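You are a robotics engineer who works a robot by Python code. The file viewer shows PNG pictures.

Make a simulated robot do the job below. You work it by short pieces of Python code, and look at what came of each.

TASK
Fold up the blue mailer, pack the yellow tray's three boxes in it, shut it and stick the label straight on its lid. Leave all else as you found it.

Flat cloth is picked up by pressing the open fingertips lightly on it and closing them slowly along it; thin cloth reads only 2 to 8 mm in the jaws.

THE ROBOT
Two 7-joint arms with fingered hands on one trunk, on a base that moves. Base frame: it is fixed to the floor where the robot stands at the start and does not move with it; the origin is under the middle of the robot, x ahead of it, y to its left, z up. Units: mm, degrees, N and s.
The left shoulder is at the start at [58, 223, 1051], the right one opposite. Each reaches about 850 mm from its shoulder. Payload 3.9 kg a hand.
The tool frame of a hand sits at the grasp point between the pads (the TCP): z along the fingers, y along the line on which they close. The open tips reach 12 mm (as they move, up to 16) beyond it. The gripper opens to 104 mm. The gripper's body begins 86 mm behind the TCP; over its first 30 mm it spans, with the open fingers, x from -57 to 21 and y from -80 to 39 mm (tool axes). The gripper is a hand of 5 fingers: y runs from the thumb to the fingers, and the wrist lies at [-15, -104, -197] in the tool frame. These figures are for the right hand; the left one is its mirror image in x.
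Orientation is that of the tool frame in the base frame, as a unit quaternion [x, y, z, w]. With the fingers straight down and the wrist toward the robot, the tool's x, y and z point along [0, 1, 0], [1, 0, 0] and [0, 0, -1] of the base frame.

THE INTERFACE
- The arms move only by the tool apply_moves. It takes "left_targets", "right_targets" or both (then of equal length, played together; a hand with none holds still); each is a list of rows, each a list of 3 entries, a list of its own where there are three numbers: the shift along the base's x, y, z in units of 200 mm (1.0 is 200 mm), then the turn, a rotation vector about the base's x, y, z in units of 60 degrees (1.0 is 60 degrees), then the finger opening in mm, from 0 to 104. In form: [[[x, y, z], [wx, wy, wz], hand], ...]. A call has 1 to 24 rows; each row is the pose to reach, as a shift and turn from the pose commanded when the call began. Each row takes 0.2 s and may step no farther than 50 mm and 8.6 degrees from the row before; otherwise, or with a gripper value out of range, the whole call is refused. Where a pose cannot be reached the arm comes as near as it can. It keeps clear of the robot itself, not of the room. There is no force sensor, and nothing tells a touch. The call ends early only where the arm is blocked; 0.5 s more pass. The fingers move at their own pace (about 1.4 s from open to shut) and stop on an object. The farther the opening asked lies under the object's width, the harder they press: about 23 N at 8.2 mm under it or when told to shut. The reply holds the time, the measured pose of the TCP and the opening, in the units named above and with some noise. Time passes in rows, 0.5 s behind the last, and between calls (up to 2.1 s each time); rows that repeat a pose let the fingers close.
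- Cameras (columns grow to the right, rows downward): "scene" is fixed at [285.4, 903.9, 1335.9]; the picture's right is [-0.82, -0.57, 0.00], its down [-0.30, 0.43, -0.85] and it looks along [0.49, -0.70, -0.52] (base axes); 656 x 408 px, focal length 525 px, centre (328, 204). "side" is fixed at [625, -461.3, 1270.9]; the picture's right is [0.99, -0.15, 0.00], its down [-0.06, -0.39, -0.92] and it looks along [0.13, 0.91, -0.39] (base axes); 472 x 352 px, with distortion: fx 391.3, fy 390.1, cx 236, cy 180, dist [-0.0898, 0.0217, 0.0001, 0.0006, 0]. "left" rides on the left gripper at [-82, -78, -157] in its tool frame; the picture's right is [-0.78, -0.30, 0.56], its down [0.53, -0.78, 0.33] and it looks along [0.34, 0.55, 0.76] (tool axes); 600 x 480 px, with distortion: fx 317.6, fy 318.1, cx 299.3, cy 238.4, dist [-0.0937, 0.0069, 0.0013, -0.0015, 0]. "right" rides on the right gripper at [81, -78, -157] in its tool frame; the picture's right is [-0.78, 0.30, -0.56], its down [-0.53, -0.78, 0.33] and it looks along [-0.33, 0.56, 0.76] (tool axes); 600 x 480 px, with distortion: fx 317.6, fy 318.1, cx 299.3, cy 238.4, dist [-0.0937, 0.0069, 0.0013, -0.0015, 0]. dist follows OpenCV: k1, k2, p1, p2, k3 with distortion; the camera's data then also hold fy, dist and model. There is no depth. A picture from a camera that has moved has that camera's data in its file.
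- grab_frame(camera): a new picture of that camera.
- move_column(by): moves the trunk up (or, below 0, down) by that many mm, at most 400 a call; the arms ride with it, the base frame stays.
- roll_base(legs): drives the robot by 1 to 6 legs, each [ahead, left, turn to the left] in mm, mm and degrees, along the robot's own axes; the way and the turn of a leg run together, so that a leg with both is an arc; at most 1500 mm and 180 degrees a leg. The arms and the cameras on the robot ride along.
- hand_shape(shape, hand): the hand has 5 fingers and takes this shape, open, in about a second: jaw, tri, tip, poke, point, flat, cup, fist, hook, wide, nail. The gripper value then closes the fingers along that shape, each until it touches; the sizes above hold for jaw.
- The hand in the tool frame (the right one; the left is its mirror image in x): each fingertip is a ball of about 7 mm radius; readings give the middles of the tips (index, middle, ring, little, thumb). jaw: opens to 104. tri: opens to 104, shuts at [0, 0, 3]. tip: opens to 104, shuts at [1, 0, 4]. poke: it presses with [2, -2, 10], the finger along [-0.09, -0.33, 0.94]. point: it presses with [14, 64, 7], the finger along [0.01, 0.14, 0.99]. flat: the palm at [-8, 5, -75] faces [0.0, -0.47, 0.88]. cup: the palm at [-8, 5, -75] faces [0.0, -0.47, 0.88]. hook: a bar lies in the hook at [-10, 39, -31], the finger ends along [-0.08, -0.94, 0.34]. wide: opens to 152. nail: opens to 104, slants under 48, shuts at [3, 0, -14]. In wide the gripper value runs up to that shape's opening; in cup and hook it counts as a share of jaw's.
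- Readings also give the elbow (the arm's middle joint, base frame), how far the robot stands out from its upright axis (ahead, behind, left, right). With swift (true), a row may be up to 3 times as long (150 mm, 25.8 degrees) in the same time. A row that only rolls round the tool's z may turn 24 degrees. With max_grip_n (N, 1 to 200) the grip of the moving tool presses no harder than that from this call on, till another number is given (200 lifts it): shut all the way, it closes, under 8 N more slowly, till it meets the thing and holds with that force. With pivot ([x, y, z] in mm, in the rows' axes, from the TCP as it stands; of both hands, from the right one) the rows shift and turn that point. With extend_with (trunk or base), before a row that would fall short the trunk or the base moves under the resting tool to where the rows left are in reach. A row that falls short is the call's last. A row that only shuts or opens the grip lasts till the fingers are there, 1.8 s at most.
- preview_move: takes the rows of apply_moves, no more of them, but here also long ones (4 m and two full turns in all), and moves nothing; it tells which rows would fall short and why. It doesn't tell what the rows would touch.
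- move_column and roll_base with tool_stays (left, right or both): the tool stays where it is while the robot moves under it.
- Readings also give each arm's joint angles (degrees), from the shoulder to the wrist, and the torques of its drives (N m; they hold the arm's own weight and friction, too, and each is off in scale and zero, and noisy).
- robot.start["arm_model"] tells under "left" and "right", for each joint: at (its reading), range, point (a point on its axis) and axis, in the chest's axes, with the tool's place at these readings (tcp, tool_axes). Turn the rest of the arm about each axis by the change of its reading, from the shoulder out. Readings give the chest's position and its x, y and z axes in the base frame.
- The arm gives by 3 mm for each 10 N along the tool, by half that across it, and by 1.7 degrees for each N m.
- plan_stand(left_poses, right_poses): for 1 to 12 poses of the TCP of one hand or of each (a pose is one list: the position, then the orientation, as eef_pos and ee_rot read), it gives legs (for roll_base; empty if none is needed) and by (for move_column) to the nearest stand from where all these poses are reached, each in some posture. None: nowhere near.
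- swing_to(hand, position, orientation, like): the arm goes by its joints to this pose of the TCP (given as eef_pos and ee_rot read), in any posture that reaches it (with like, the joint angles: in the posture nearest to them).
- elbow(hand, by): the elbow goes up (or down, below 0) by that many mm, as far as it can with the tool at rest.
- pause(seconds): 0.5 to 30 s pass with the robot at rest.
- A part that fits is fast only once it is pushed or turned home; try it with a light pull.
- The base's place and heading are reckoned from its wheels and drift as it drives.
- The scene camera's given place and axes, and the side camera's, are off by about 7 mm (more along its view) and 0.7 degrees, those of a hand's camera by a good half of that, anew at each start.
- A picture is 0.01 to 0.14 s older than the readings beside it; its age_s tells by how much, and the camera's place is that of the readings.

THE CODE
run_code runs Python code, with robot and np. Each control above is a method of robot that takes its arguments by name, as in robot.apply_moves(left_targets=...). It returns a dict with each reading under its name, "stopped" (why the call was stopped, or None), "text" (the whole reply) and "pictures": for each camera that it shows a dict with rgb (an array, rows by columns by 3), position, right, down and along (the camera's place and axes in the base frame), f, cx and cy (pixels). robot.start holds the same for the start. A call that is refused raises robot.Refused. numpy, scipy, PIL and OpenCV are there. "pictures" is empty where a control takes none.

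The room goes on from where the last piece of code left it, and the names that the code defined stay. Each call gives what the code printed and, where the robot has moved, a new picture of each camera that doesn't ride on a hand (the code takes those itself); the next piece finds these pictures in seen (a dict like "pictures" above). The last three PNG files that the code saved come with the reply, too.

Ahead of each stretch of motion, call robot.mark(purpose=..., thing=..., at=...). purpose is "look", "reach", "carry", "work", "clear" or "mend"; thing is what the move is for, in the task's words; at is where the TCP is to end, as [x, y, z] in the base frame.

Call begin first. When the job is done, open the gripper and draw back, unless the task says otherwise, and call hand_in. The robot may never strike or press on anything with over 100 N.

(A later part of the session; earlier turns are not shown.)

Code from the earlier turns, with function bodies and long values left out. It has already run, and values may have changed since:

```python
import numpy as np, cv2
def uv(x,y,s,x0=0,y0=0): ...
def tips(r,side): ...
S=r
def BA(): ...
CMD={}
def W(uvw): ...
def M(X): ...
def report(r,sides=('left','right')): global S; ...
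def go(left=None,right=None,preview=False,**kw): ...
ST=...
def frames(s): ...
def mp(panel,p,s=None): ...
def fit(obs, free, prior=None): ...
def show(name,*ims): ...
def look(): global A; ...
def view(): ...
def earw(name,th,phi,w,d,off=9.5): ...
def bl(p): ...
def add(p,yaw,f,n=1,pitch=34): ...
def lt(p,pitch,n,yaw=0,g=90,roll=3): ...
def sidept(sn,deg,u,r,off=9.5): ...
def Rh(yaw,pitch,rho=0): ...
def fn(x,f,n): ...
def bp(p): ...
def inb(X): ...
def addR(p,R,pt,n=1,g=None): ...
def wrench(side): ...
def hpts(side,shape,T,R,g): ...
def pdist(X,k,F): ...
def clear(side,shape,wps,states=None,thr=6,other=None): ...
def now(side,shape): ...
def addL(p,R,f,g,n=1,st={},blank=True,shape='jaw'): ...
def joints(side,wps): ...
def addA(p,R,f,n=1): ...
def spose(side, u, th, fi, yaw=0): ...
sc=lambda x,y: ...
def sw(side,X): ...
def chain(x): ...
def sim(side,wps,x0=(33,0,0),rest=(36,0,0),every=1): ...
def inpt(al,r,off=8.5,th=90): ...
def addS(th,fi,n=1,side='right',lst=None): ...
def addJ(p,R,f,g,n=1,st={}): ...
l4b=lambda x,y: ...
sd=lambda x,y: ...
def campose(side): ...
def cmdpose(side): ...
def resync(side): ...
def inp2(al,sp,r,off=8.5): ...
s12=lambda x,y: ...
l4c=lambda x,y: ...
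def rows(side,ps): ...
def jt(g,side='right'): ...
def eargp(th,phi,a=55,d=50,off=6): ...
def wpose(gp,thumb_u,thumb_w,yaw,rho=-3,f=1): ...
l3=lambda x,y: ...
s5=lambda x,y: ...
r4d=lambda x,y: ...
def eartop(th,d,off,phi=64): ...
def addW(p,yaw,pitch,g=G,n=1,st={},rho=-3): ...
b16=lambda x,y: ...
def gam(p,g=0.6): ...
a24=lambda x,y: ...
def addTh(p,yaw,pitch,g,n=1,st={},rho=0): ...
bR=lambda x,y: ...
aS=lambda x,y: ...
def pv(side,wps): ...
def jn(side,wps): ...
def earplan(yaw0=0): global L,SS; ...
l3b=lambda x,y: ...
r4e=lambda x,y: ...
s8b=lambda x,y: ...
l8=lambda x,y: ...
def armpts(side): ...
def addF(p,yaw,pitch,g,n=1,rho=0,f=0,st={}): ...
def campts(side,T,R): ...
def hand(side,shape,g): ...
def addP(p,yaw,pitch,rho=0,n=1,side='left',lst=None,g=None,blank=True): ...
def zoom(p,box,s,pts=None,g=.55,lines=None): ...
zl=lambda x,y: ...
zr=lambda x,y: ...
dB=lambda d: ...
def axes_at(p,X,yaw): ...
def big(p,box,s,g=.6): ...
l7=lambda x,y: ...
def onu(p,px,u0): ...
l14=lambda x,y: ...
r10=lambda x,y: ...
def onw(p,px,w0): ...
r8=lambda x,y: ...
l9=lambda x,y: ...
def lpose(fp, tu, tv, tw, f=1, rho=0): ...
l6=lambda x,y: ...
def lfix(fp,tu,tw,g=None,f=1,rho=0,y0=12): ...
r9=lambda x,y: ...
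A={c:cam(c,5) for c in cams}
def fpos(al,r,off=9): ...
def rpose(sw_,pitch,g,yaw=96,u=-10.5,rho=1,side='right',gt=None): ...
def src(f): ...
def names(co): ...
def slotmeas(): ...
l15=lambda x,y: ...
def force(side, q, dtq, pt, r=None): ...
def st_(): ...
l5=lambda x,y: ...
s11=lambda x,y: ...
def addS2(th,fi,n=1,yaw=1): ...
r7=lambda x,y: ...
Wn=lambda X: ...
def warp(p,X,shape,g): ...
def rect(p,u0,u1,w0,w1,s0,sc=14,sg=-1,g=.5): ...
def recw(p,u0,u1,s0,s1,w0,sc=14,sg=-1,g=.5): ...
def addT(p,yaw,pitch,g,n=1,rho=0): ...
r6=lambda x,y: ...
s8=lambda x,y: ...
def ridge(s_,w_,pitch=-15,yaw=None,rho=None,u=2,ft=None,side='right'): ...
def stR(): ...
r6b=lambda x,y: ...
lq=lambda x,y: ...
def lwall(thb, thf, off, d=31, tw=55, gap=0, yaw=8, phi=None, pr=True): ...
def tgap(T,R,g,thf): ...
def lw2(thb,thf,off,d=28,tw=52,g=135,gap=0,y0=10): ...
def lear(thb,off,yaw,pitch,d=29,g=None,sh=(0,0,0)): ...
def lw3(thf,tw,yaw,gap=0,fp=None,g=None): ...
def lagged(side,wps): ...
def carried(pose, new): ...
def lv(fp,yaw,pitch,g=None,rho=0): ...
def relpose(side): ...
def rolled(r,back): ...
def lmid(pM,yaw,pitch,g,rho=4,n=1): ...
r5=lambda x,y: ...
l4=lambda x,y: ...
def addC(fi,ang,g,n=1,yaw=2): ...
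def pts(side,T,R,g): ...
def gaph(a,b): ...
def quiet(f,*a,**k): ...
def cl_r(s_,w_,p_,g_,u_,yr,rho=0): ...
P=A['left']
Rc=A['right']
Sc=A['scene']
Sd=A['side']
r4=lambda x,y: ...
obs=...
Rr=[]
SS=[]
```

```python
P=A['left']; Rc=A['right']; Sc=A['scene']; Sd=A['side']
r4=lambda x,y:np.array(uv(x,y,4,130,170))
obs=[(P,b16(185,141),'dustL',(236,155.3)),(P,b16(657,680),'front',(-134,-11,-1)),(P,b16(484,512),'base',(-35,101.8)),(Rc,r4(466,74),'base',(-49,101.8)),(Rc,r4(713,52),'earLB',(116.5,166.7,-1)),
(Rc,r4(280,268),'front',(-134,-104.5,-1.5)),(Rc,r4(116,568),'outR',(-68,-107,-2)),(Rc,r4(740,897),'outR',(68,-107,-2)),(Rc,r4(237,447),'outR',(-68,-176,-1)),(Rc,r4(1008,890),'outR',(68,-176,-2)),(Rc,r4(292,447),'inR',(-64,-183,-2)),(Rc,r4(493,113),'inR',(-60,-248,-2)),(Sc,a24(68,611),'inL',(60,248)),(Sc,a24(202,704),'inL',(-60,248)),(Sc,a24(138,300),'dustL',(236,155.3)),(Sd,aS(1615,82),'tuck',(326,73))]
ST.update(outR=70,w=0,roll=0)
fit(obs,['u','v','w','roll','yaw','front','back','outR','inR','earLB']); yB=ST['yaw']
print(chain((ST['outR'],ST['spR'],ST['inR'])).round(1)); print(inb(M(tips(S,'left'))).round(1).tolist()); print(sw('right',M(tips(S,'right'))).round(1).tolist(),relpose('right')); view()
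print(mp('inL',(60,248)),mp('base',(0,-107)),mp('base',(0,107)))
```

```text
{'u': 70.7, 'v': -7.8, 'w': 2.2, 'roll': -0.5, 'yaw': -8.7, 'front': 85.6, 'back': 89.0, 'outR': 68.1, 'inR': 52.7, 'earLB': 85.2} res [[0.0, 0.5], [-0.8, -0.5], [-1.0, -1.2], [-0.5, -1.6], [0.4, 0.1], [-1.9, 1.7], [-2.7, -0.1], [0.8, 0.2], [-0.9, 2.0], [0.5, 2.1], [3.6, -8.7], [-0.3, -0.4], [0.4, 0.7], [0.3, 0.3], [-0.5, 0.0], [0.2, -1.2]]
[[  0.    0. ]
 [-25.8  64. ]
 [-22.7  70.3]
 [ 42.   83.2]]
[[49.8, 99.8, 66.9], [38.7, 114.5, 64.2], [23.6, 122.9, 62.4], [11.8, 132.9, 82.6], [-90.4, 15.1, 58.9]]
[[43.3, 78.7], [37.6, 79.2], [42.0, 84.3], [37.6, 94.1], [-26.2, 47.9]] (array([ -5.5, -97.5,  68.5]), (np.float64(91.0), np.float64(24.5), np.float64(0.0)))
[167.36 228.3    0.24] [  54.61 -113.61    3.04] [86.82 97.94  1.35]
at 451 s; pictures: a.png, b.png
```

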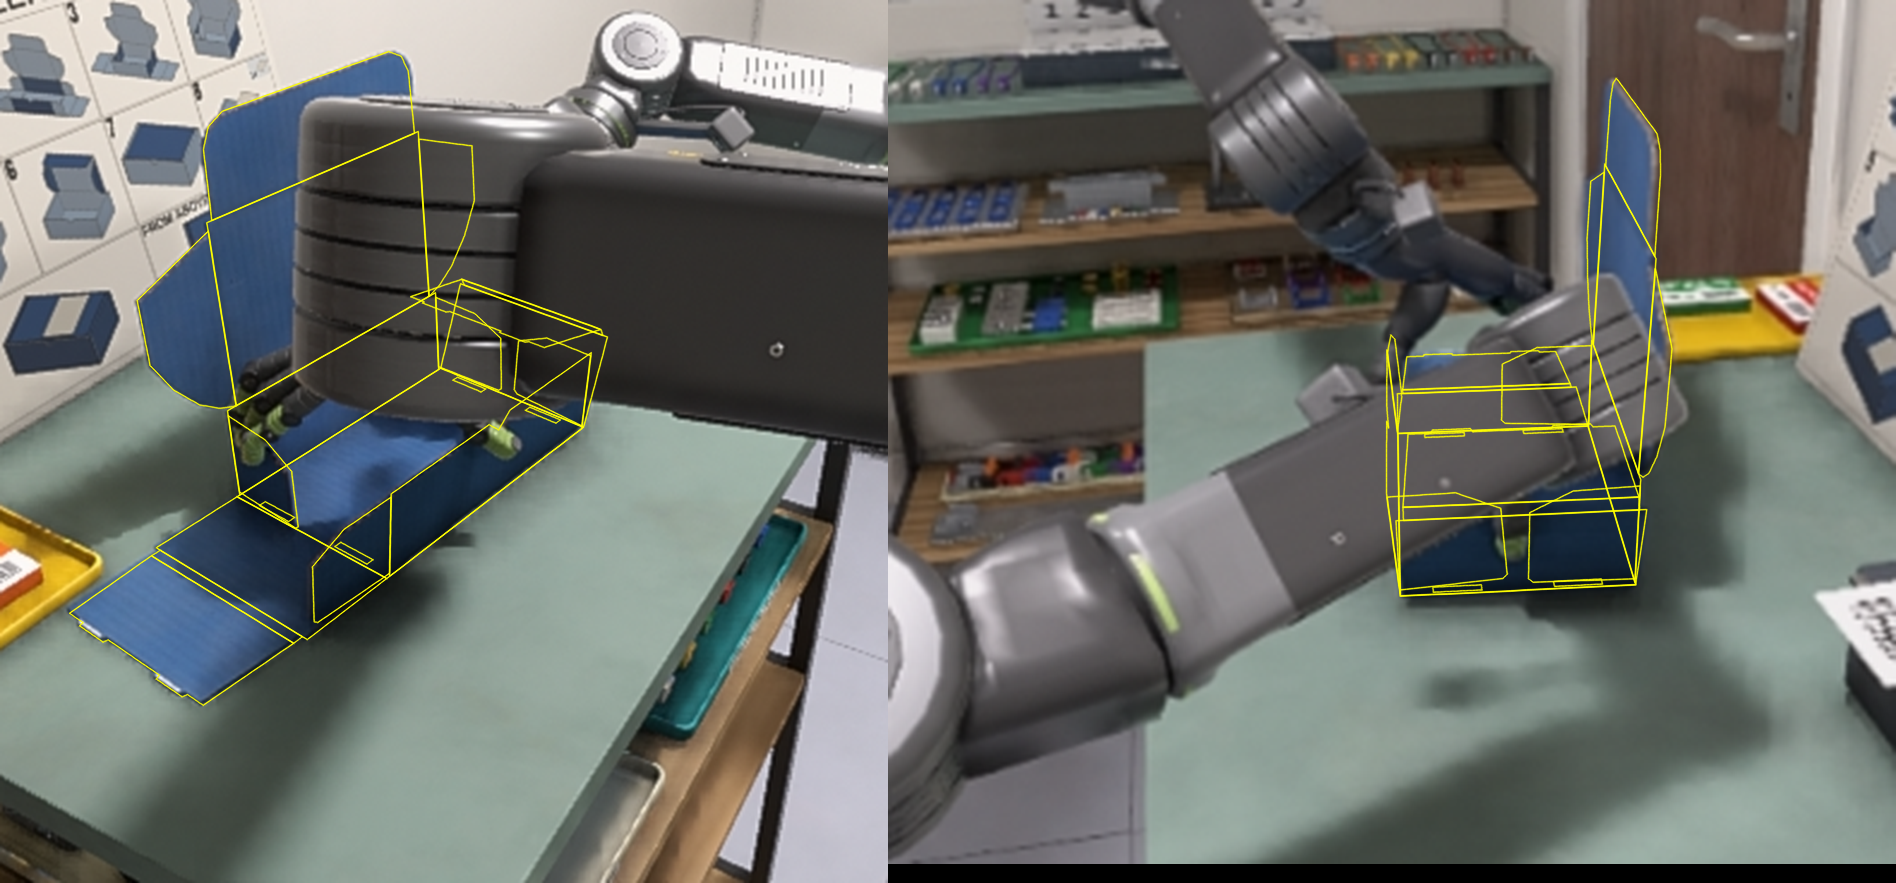

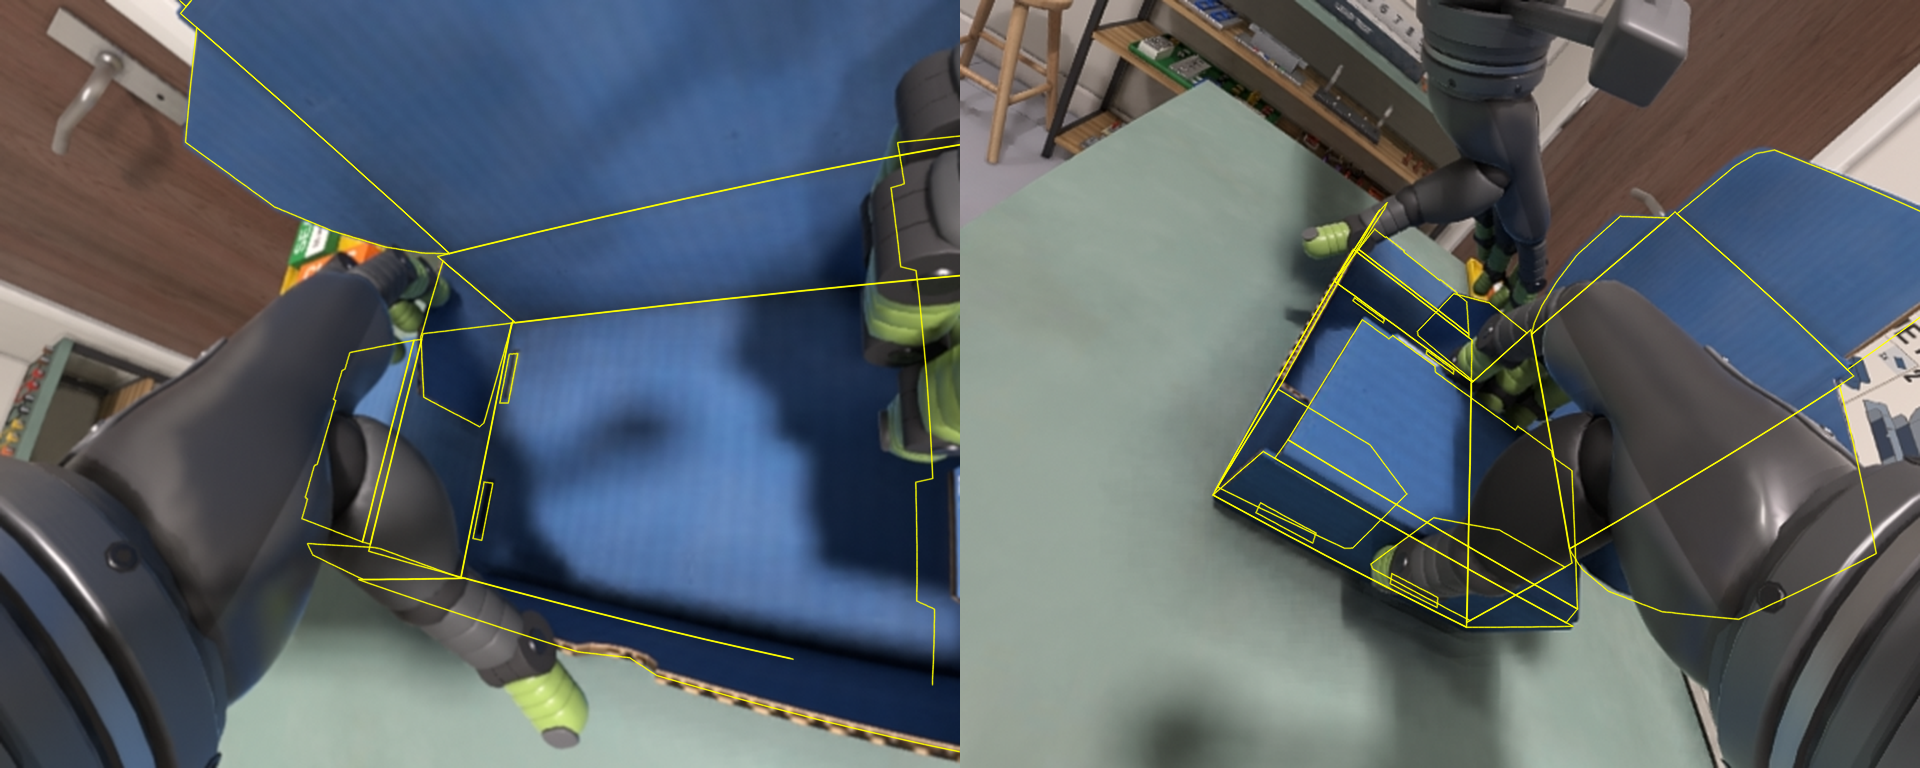

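```python
ST.update(w=0,roll=0); yB=ST['yaw']; print(sw('right',M(tips(S,'right'))).round(1).tolist())
def addA(th,ang,g,n=1,yaw=1):
    d=(g+15)*np.array([np.cos(np.radians(ang)),np.sin(np.radians(ang))]); addS2(th,np.array(th)+d,n,yaw); T,R,_,n=Rr[-1]; Rr[-1]=(T,R,float(g),n)
U=-5;Rr=[];SS=[]
T0_,R0_=CMD['right']; Rr.append((M(T0_)+dB([0,1,0]),R0_,66.,1)); SS.append({})
for th,ang,g,o in[((-26.5,50),24,80,71),((-26.5,50),25,84,71),((-26.5,50.5),32,84,71),((-26,51),39,80,72),((-24,52),41,68,75),((-21,53.5),40,56,78),((-18,54.5),38,46,82)]:
    addA(th,ang,g); SS.append(dict(outR=o,end=1))
clear('right','jaw',Rr,SS,thr=12,other=now('left','jaw')[:2])
robot.mark(purpose='mend',thing='blue mailer right side wall',at=[float(x) for x in W(Rr[-1][0])])
go(right=Rr); ST.update(outR=82); look()
print(inb(M(tips(S,'left'))).round(1).tolist()); print(sw('right',M(tips(S,'right'))).round(1).tolist())
show('l.png',zoom(A['right'],(130,170,410,440),4))
```

```text
[[43.9, 81.4], [38.3, 82.0], [42.6, 87.0], [38.4, 96.8], [-25.8, 51.1]]
80.0 [[59.9, 90.3], [60.5, 89.6], [60.0, 93.7], [-26.5, 51.0]]
84.0 [[62.8, 93.6], [63.4, 92.8], [62.9, 96.9], [-26.5, 51.0]]
84.0 [[56.9, 104.6], [57.6, 104.0], [56.6, 107.9], [-26.5, 51.5]]
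80.0 [[47.2, 112.4], [48.0, 111.8], [46.5, 115.5], [-26.0, 52.0]]
68.0 [[38.1, 107.9], [38.8, 107.5], [37.2, 111.1], [-24.0, 53.0]]
56.0 [[32.9, 100.6], [33.6, 100.1], [32.0, 103.8], [-21.0, 54.5]]
46.0 [[29.7, 93.4], [30.3, 93.1], [28.8, 96.8], [-18.0, 55.5]]
0 wp 0 {'outR': (-8.7, 't2'), 'spR': (-8.8, 't2'), 'inR': (-5.3, 'i2')}
1 wp 1 {'outR': (-0.7, 't2'), 'spR': (0.5, 't2'), 'inR': (6.5, 't2')}
2 wp 2 {'outR': (-0.7, 't2'), 'spR': (0.5, 't2'), 'inR': (6.5, 't2')}
3 wp 3 {'outR': (-0.9, 't2'), 'spR': (1.5, 't2'), 'inR': (8.3, 't2')}
4 wp 4 {'outR': (-0.5, 't2'), 'spR': (3.6, 't2'), 'inR': (10.9, 't2')}
5 wp 5 {'outR': (0.2, 't2'), 'spR': (5.7, 't2')}
6 wp 6 {'outR': (-0.1, 't2'), 'spR': (5.9, 't2')}
7 wp 7 {'earRF': (11.6, 't2'), 'outR': (0.7, 't2'), 'spR': (7.1, 't2'), 'inR': (11.0, 'm2')}
left tcp [59.   55.66 51.11] err [ 1.38 -0.12  5.96] 1.1deg g 147.6 q [  92.   15. -108.   90.   51.  -83.  109.] tq [14.24, -0.74, 5.14, -0.15, 0.64, 0.91, -0.24]
   tips [[135.9, 86.0, 68.3], [127.5, 99.8, 64.7], [113.9, 111.6, 63.3], [103.7, 123.4, 83.5], [-16.4, 21.8, 61.3]]
right tcp [  50.64 -111.44   73.71] err [ 0.71 -2.93 -2.43] 0.7deg g 69.0 q [ 45.  31. -34.  69. 117. -69. -78.] tq [17.09, 1.94, 4.9, 6.65, 1.99, 0.67, 0.2]
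   tips [[48.5, -83.2, 90.5], [65.7, -85.8, 91.0], [80.2, -88.8, 94.6], [95.1, -98.5, 104.1], [46.7, -143.2, 41.7]]
  >> right joints allow a turn about the tool's z of: [50.0, -100.0]
[[50.4, 102.6, 68.3], [39.9, 114.9, 64.7], [24.7, 124.6, 63.3], [12.9, 134.7, 83.5], [-90.6, 16.2, 61.3]]
[[29.1, 91.5], [29.2, 92.0], [28.4, 95.6], [21.1, 105.1], [-30.4, 42.7]]
at 453 s; pictures: scene, side, a.png, b.png, l.png
```

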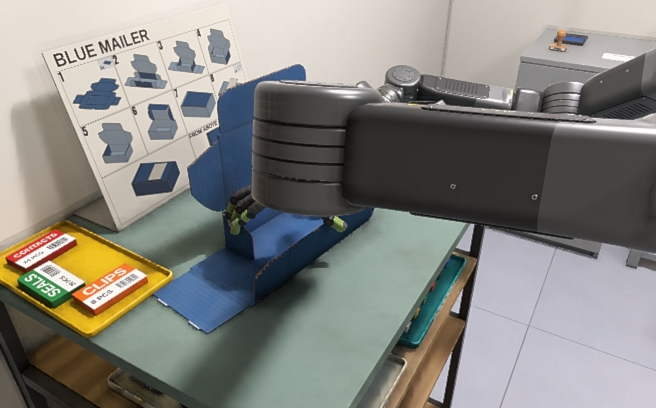

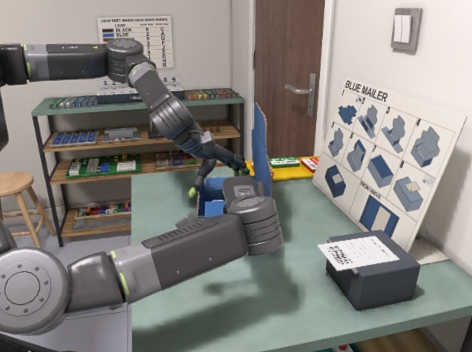

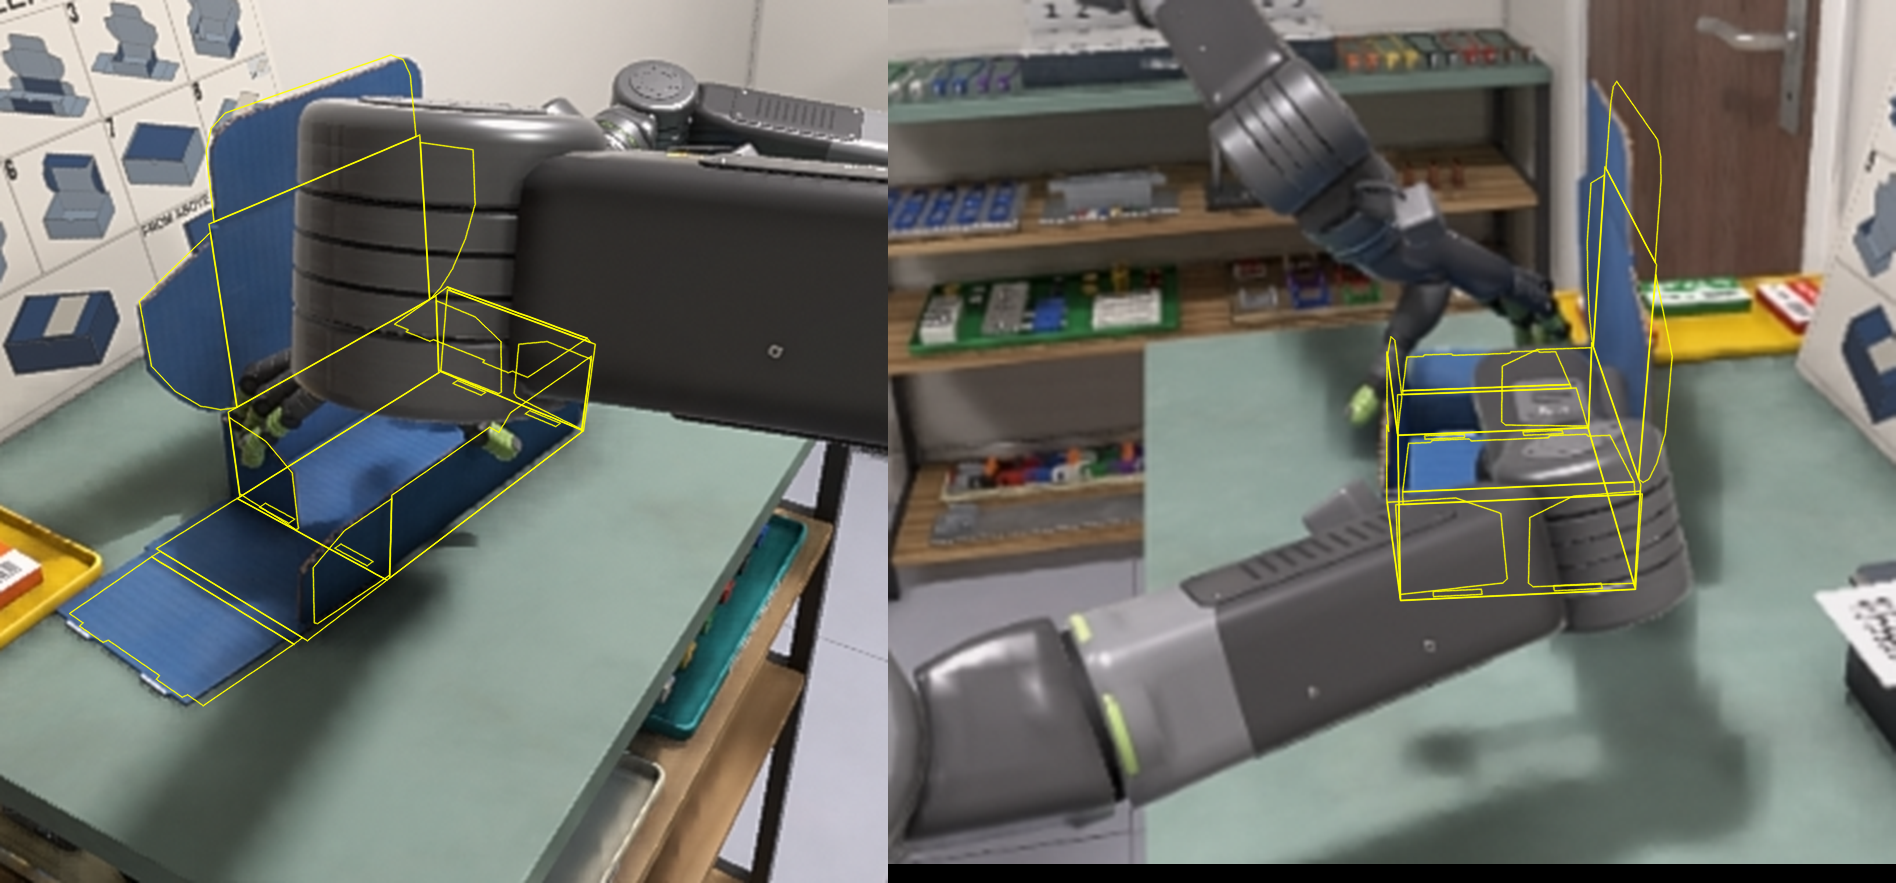

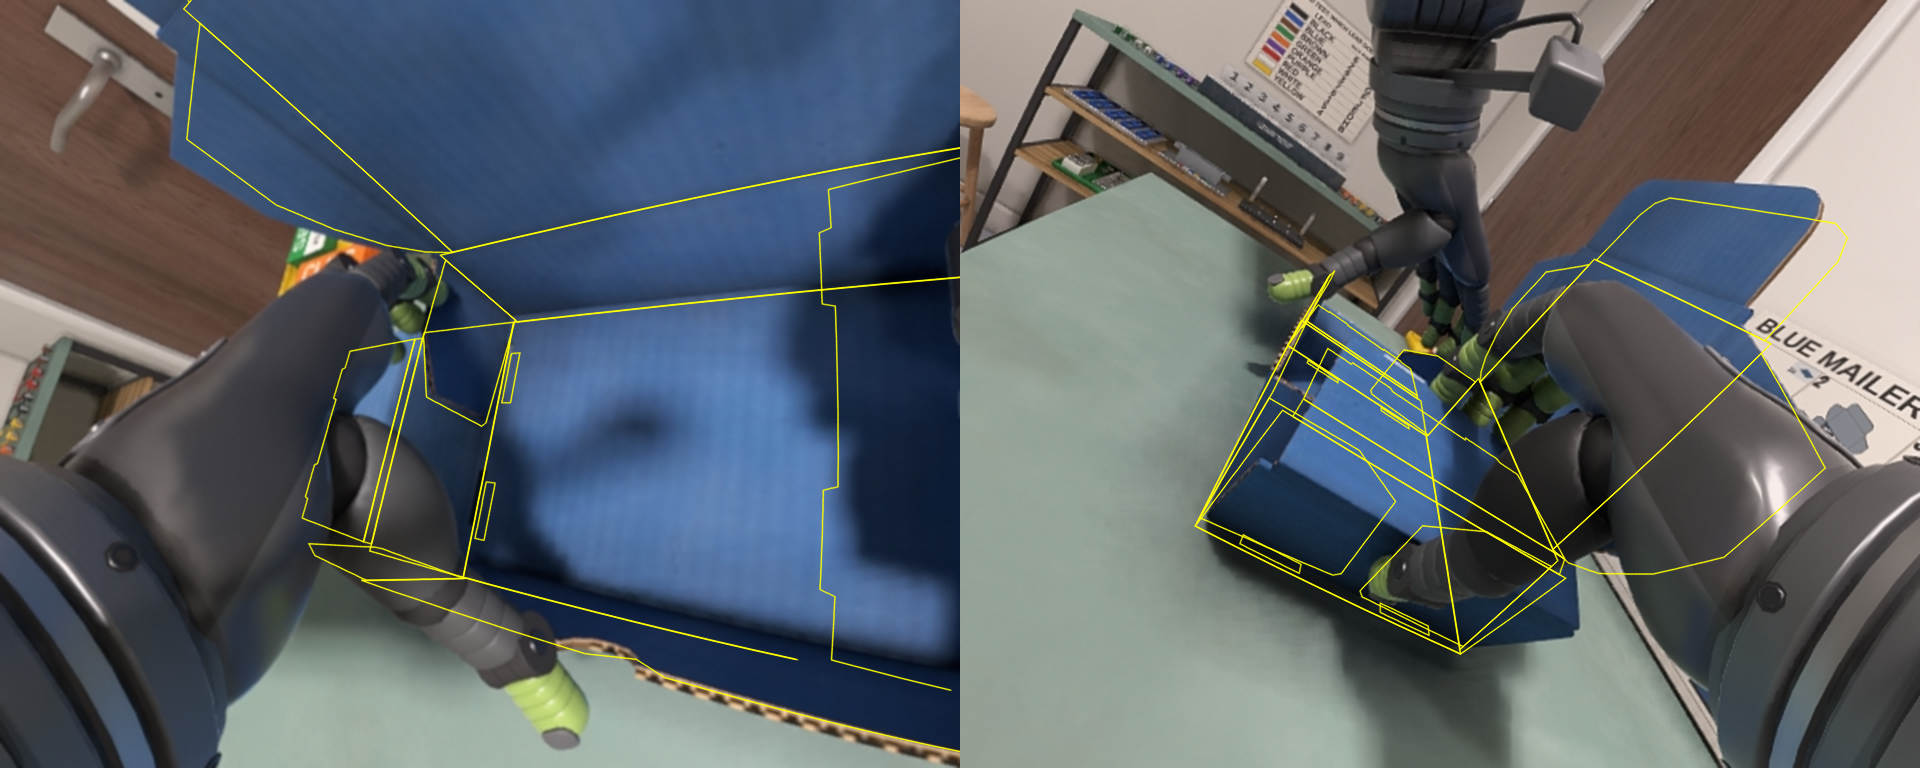

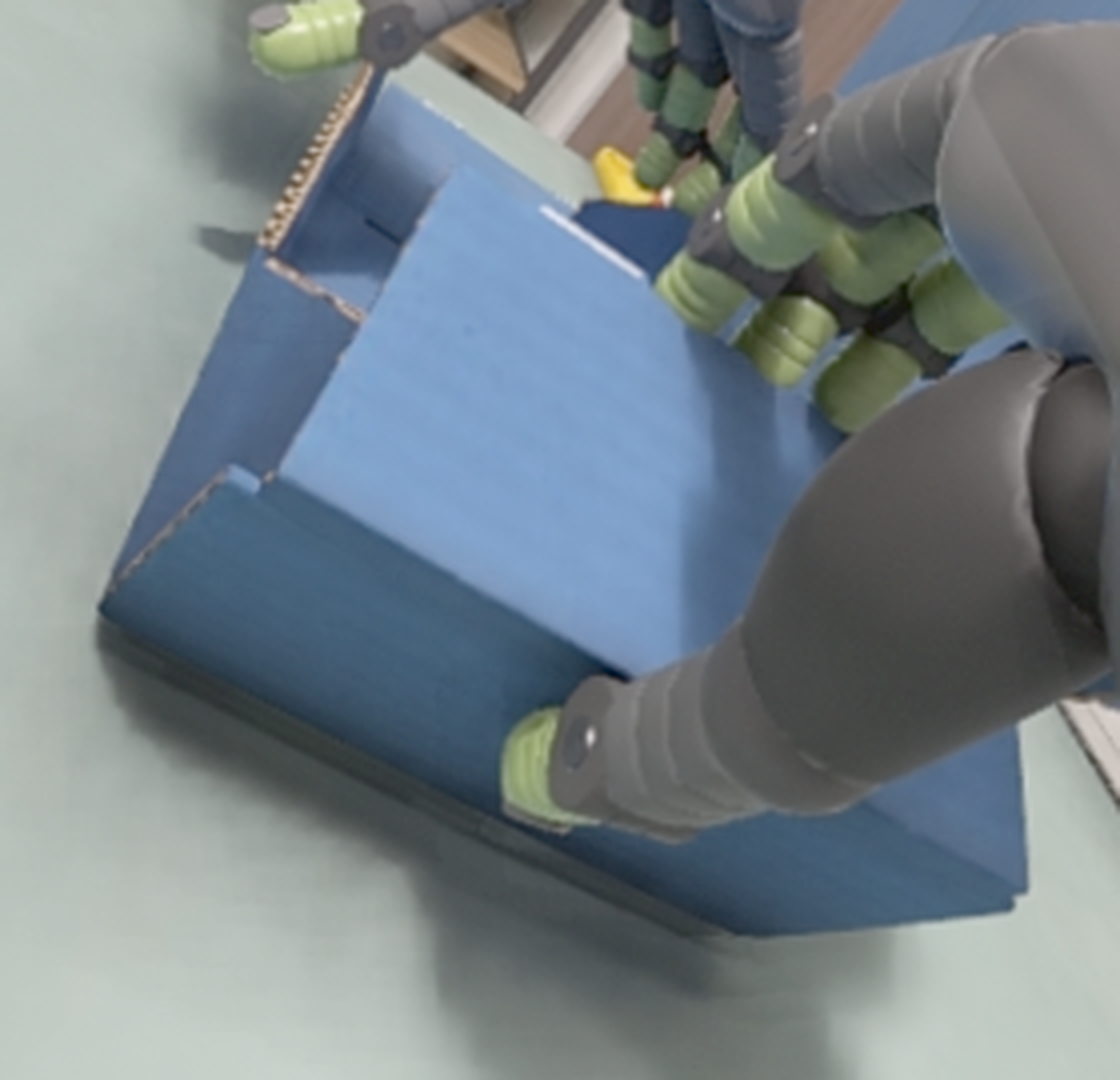

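```python
look(); P=A['left']; Rc=A['right']; Sc=A['scene']; Sd=A['side']
show('l.png',zoom(A['right'],(130,170,410,440),4))
```

```text
at 453 s; pictures: a.png, b.png, l.png
```

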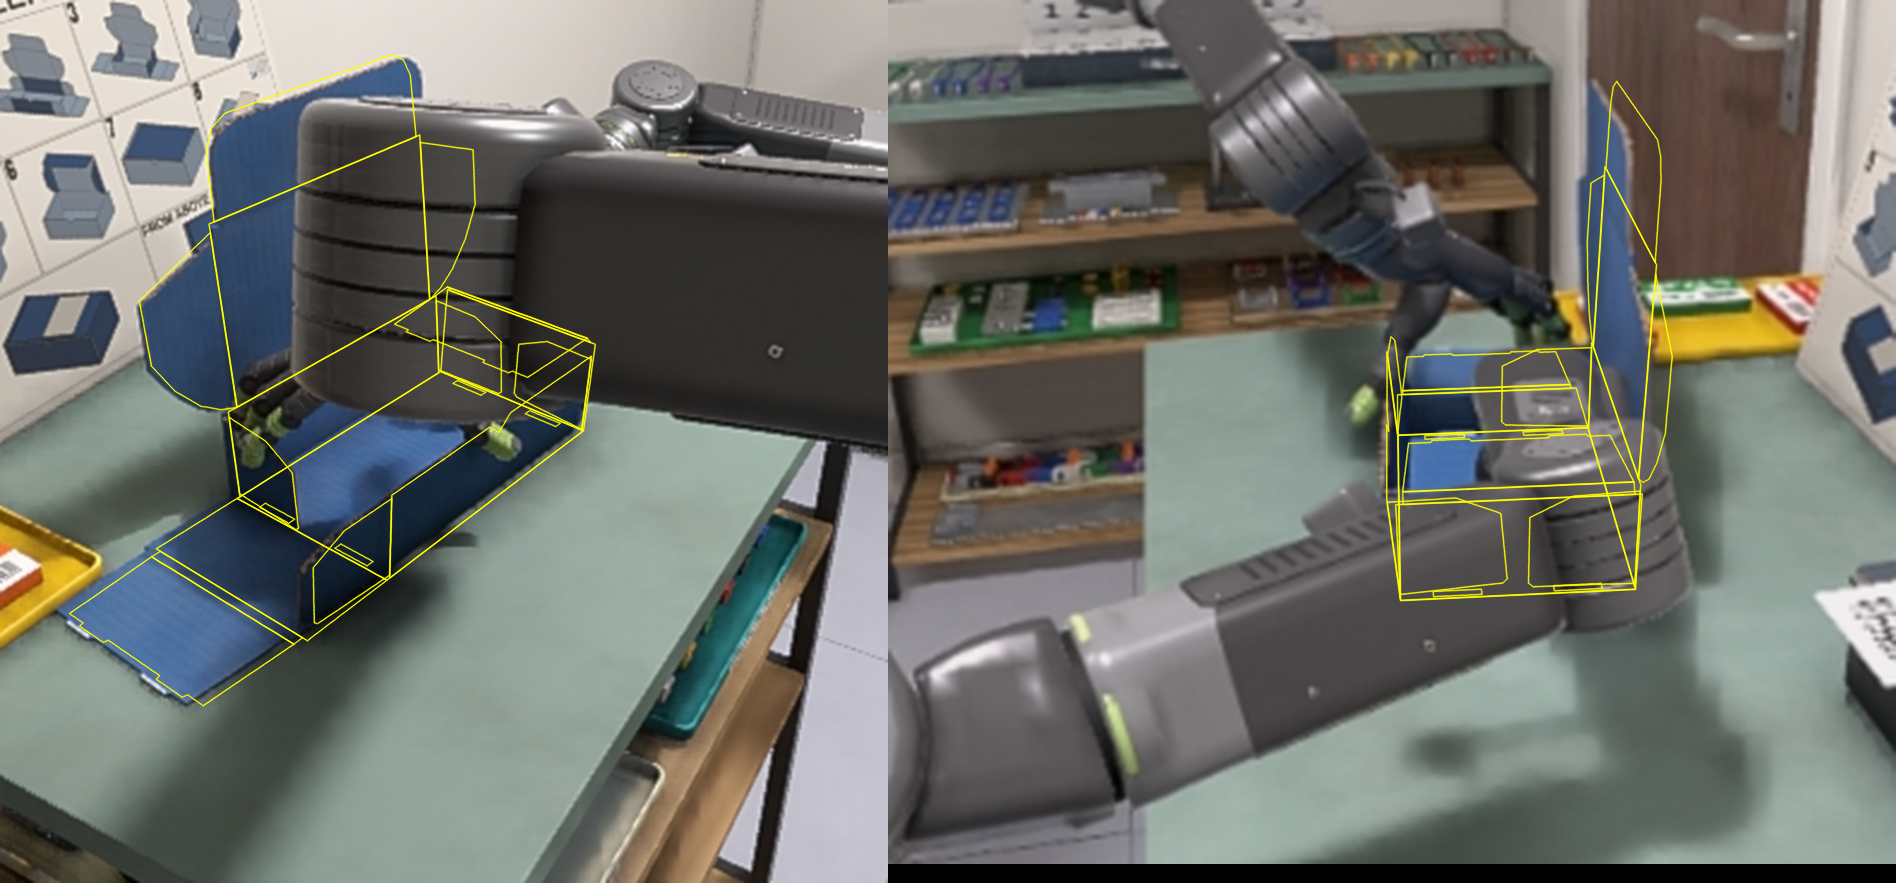

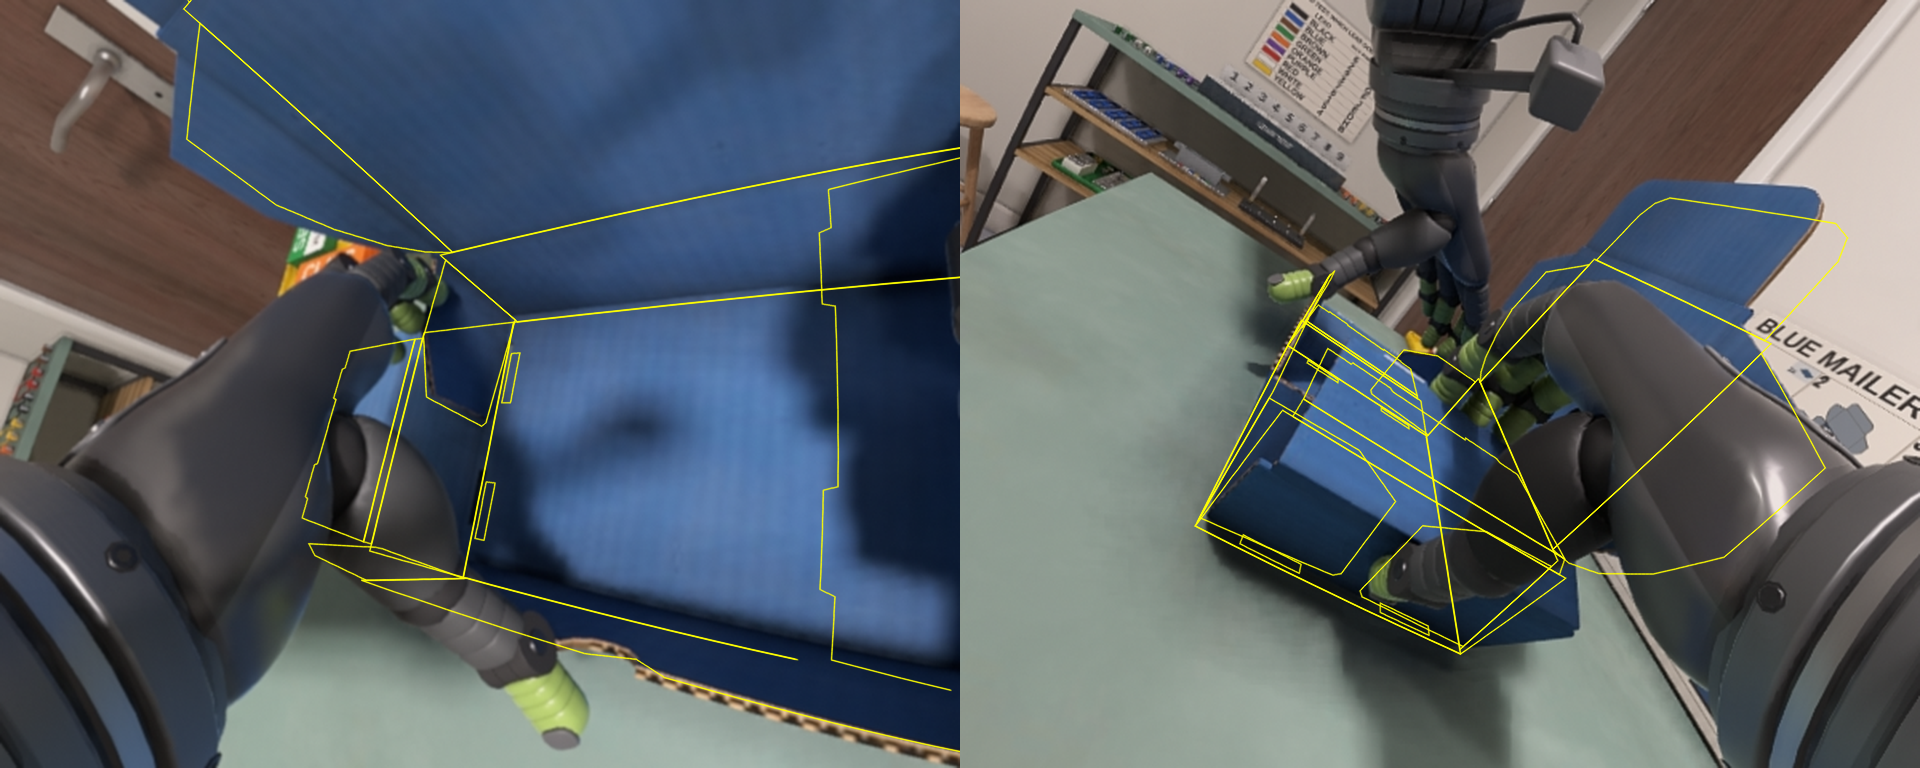

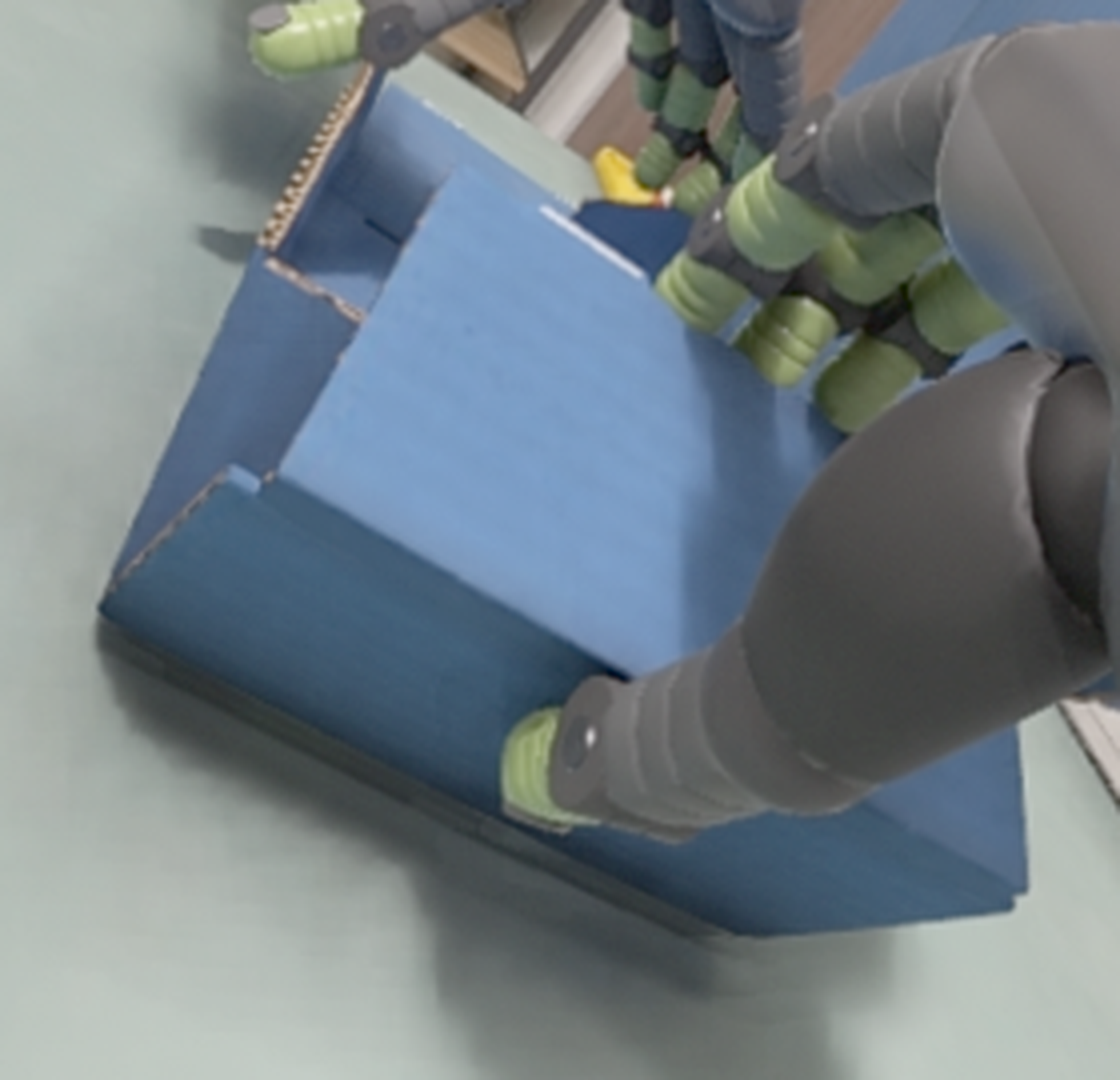

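```python
obs=[(P,b16(171,156),'dustL',(236,155.3)),(P,b16(637,674),'front',(-134,-11,-1)),(P,b16(475,500),'base',(-35,101.8)),(Rc,r4(366,220),'base',(-49,101.8)),(Rc,r4(583,202),'earLB',(116.5,166.7,-1)),(P,b16(430,397),'earLB',(116.5,166.7,-1)),
(Rc,r4(266,246),'front',(-134,-104.5,-1.5)),(Rc,r4(102,608),'outR',(-68,-107,-2)),(Rc,r4(742,936),'outR',(68,-107,-2)),(Rc,r4(230,468),'outR',(-68,-176,-1)),(Rc,r4(1014,908),'outR',(68,-176,-2)),(Rc,r4(460,165),'inR',(-60,-248,-2)),(Sc,a24(57,609),'inL',(60,248)),(Sc,a24(187,704),'inL',(-60,248)),(Sc,a24(141,301),'dustL',(236,155.3)),(Sd,aS(1593,80),'tuck',(326,73)),(Rc,bR(1819,196),'tuck',(322,-82))]
ST.update(outR=62,w=2,roll=-1,back=92)
fit(obs,['u','v','w','roll','yaw','front','back','outR','inR','earLB','outL']); yB=ST['yaw']
print(chain((ST['outR'],ST['spR'],ST['inR'])).round(1)); print(inb(M(tips(S,'left'))).round(1).tolist()); print(sw('right',M(tips(S,'right'))).round(1).tolist(),relpose('right'),np.round(S['right_fingertips'],1).tolist()); view()
print(mp('inL',(60,248)),mp('base',(0,-107)),mp('base',(0,107)))
```

```text
{'u': 74.2, 'v': -3.6, 'w': 3.1, 'roll': -0.6, 'yaw': -9.5, 'front': 83.3, 'back': 93.3, 'outR': 57.6, 'inR': 57.6, 'earLB': 90.7, 'outL': 0.4} res [[-0.7, -0.0], [-1.5, 0.3], [0.4, -0.4], [0.2, 0.0], [0.6, -0.1], [0.0, 0.2], [0.1, 1.7], [-2.5, 0.4], [0.7, 0.6], [0.3, -0.2], [0.9, 0.7], [-0.8, -0.6], [-0.1, 0.3], [-0.1, -0.3], [-0.8, 1.9], [-0.7, -1.2], [0.4, 0.2]]
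[[  0.    0. ]
 [-37.   58.3]
 [-35.1  65. ]
 [ 28.1  84.1]]
[[46.1, 97.9, 66.2], [35.5, 110.1, 62.7], [20.1, 119.6, 61.5], [8.2, 129.4, 81.7], [-93.5, 9.5, 58.3]]
[[23.4, 87.6], [23.6, 88.1], [23.1, 91.6], [15.9, 101.1], [-35.6, 38.2]] (array([  -6.7, -108.2,   72. ]), (np.float64(91.8), np.float64(39.4), np.float64(0.0))) [[5.8, 32.1, 4.2], [-11.6, 32.2, 3.6], [-26.3, 33.6, 0.2], [-42.4, 33.6, -12.0], [-0.3, -45.0, 5.0]]
[174.31 231.08   1.66] [  56.58 -109.15    4.16] [ 91.87 101.91   1.99]
at 453 s; pictures: a.png, b.png
```

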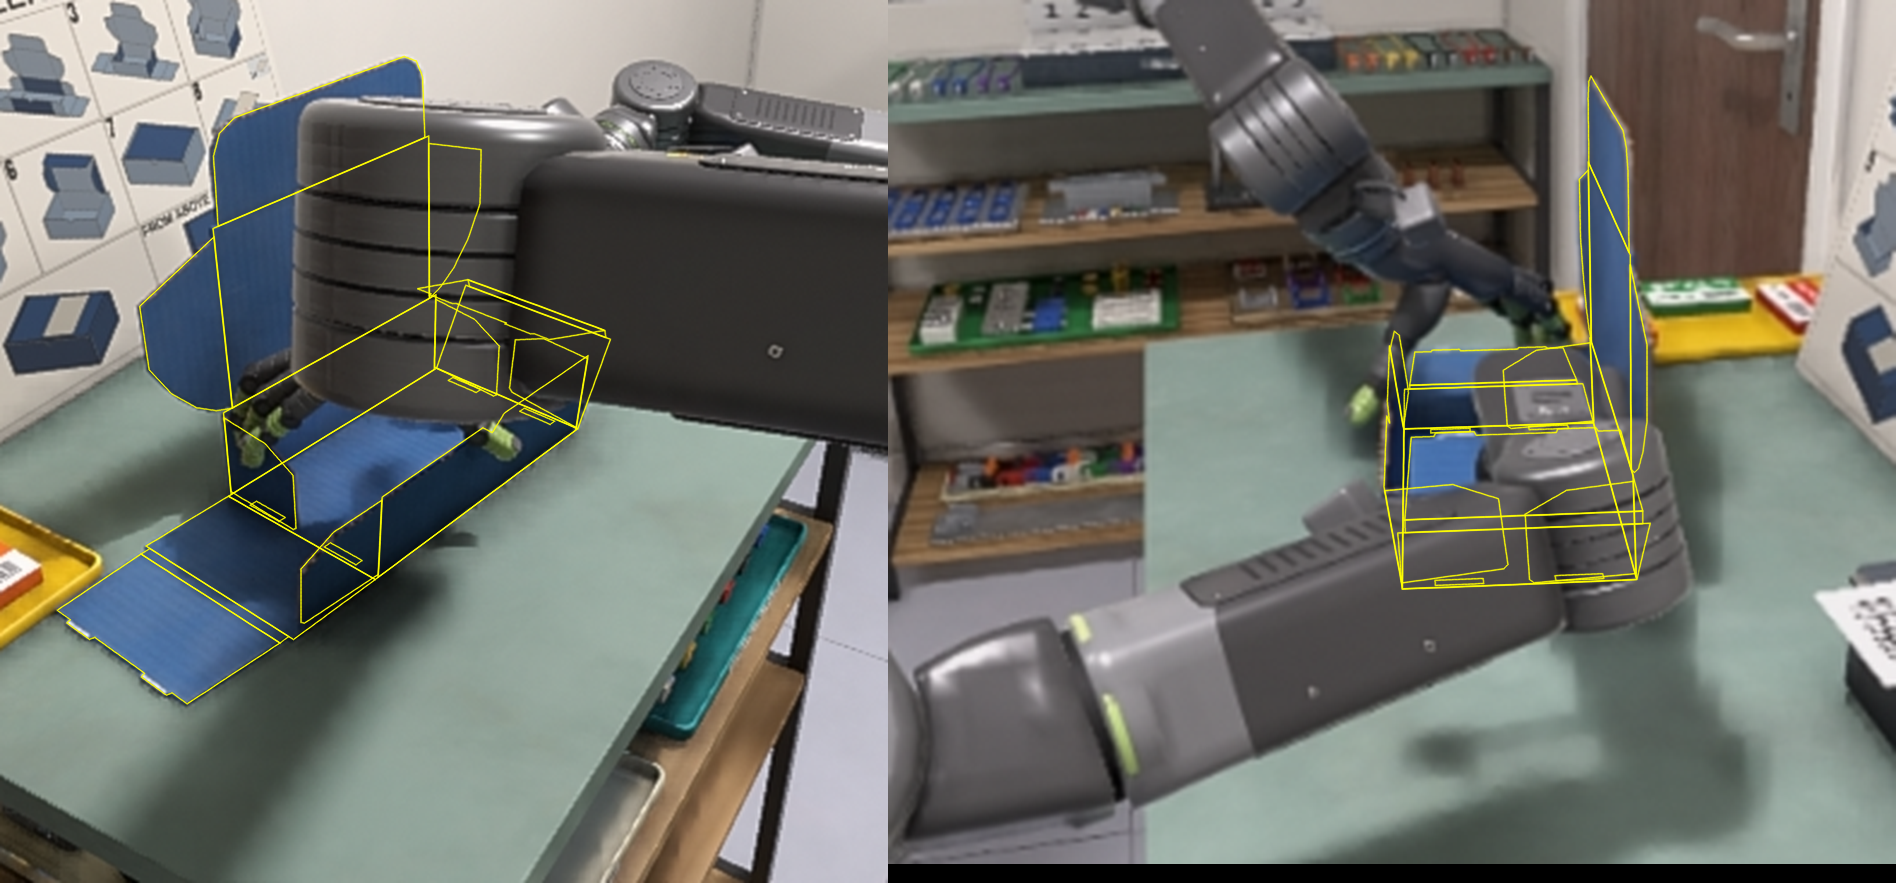

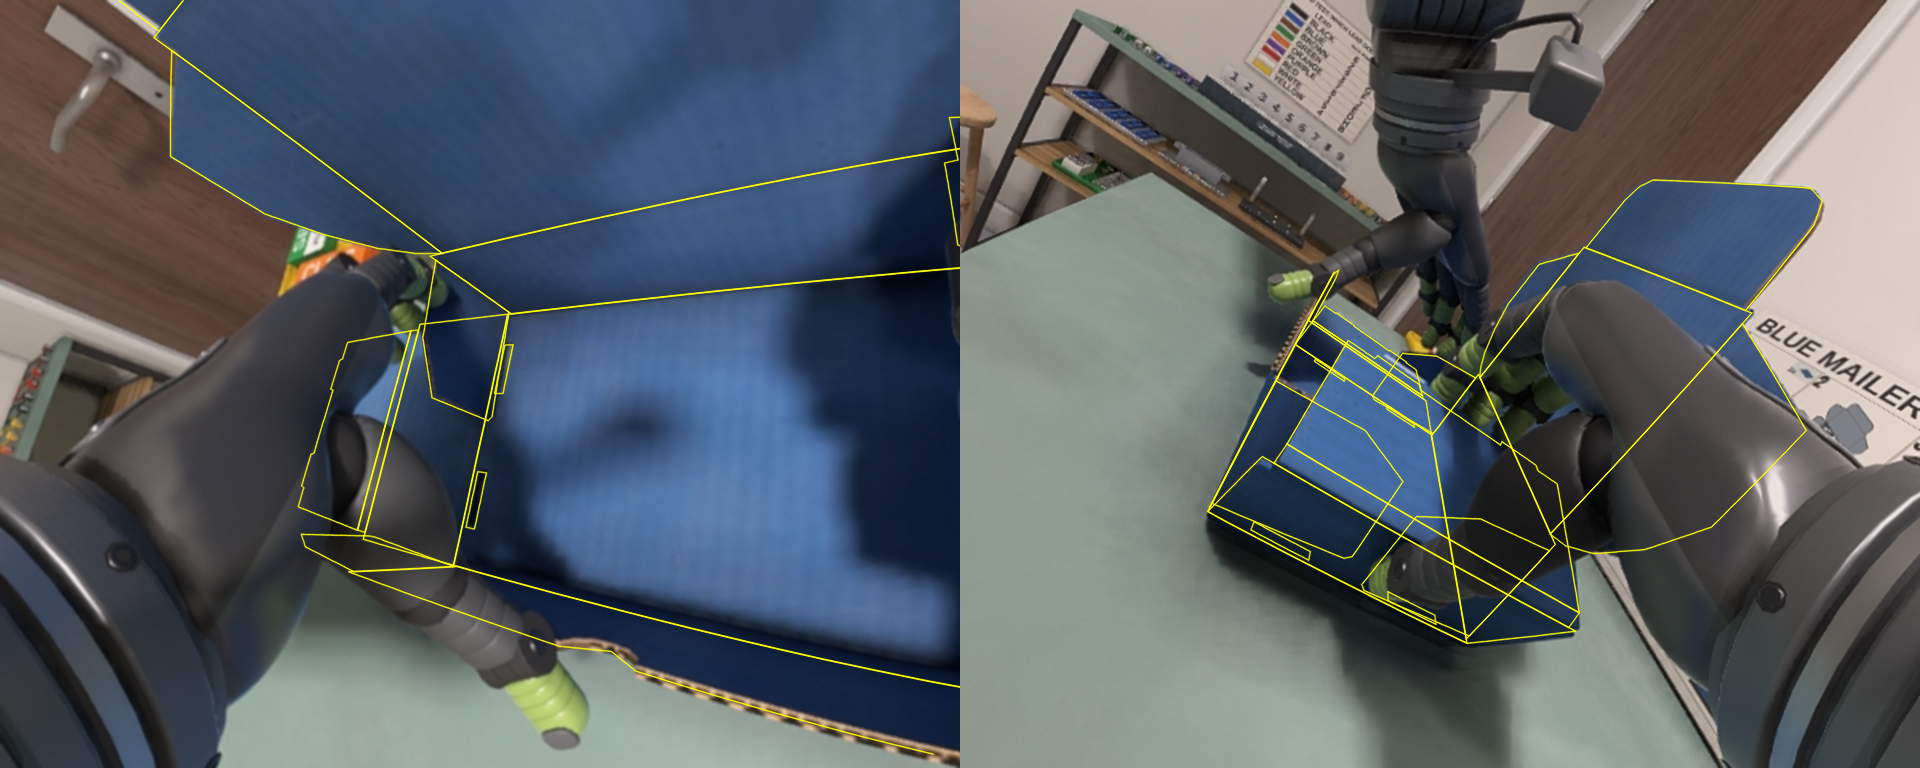

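```python
for b in (88,90,91.5,93.3):
    s_=dict(ST,back=b,lid=0); F=frames(s_)
    E=np.array([mp('inR',(64-4*t,-183-65*t,-1),s_) for t in np.linspace(0,1,27)])
    d={k:pdist(E,k,F) for k in('dustR','lid','back')}
    print(b,{k:(round(float(v.min()),1),int(v.argmin())) for k,v in d.items()},'ear corner',inb(mp('earRB',(70.5,-164,-1),dict(s_,earRB=87))).round(1))
print(ST['lid'])
print('right F',force('right',S['right_joint angles'],np.array(S['right_joint torques'])-np.array([14.6,4.7,4.8,5.3,1.15,0.35,0.03]),[0,-45,0]))
show('a.png',big(A['scene'],(130,230,230,330),9),big(A['side'],(225,165,300,250),11))
```

```text
88 {'dustR': (8.4, 12), 'lid': (9.7, 19), 'back': (12.6, 14)} ear corner [[   8.8 -108.6    4.6]]
90 {'dustR': (5.8, 12), 'lid': (6.9, 19), 'back': (11.0, 15)} ear corner [[   8.6 -108.6    2.5]]
91.5 {'dustR': (3.9, 12), 'lid': (4.8, 19), 'back': (10.0, 15)} ear corner [[   8.6 -108.6    0.9]]
93.3 {'dustR': (1.5, 12), 'lid': (2.3, 19), 'back': (9.2, 15)} ear corner [[   8.6 -108.6   -0.9]]
-1.465898710385783
right F (array([-1.3, -4.6, -3.1]), array([ 0.5, -0.1, -0.5, -0.3, -0.1, -0.1,  0.2]))
at 453 s; pictures: a.png
```

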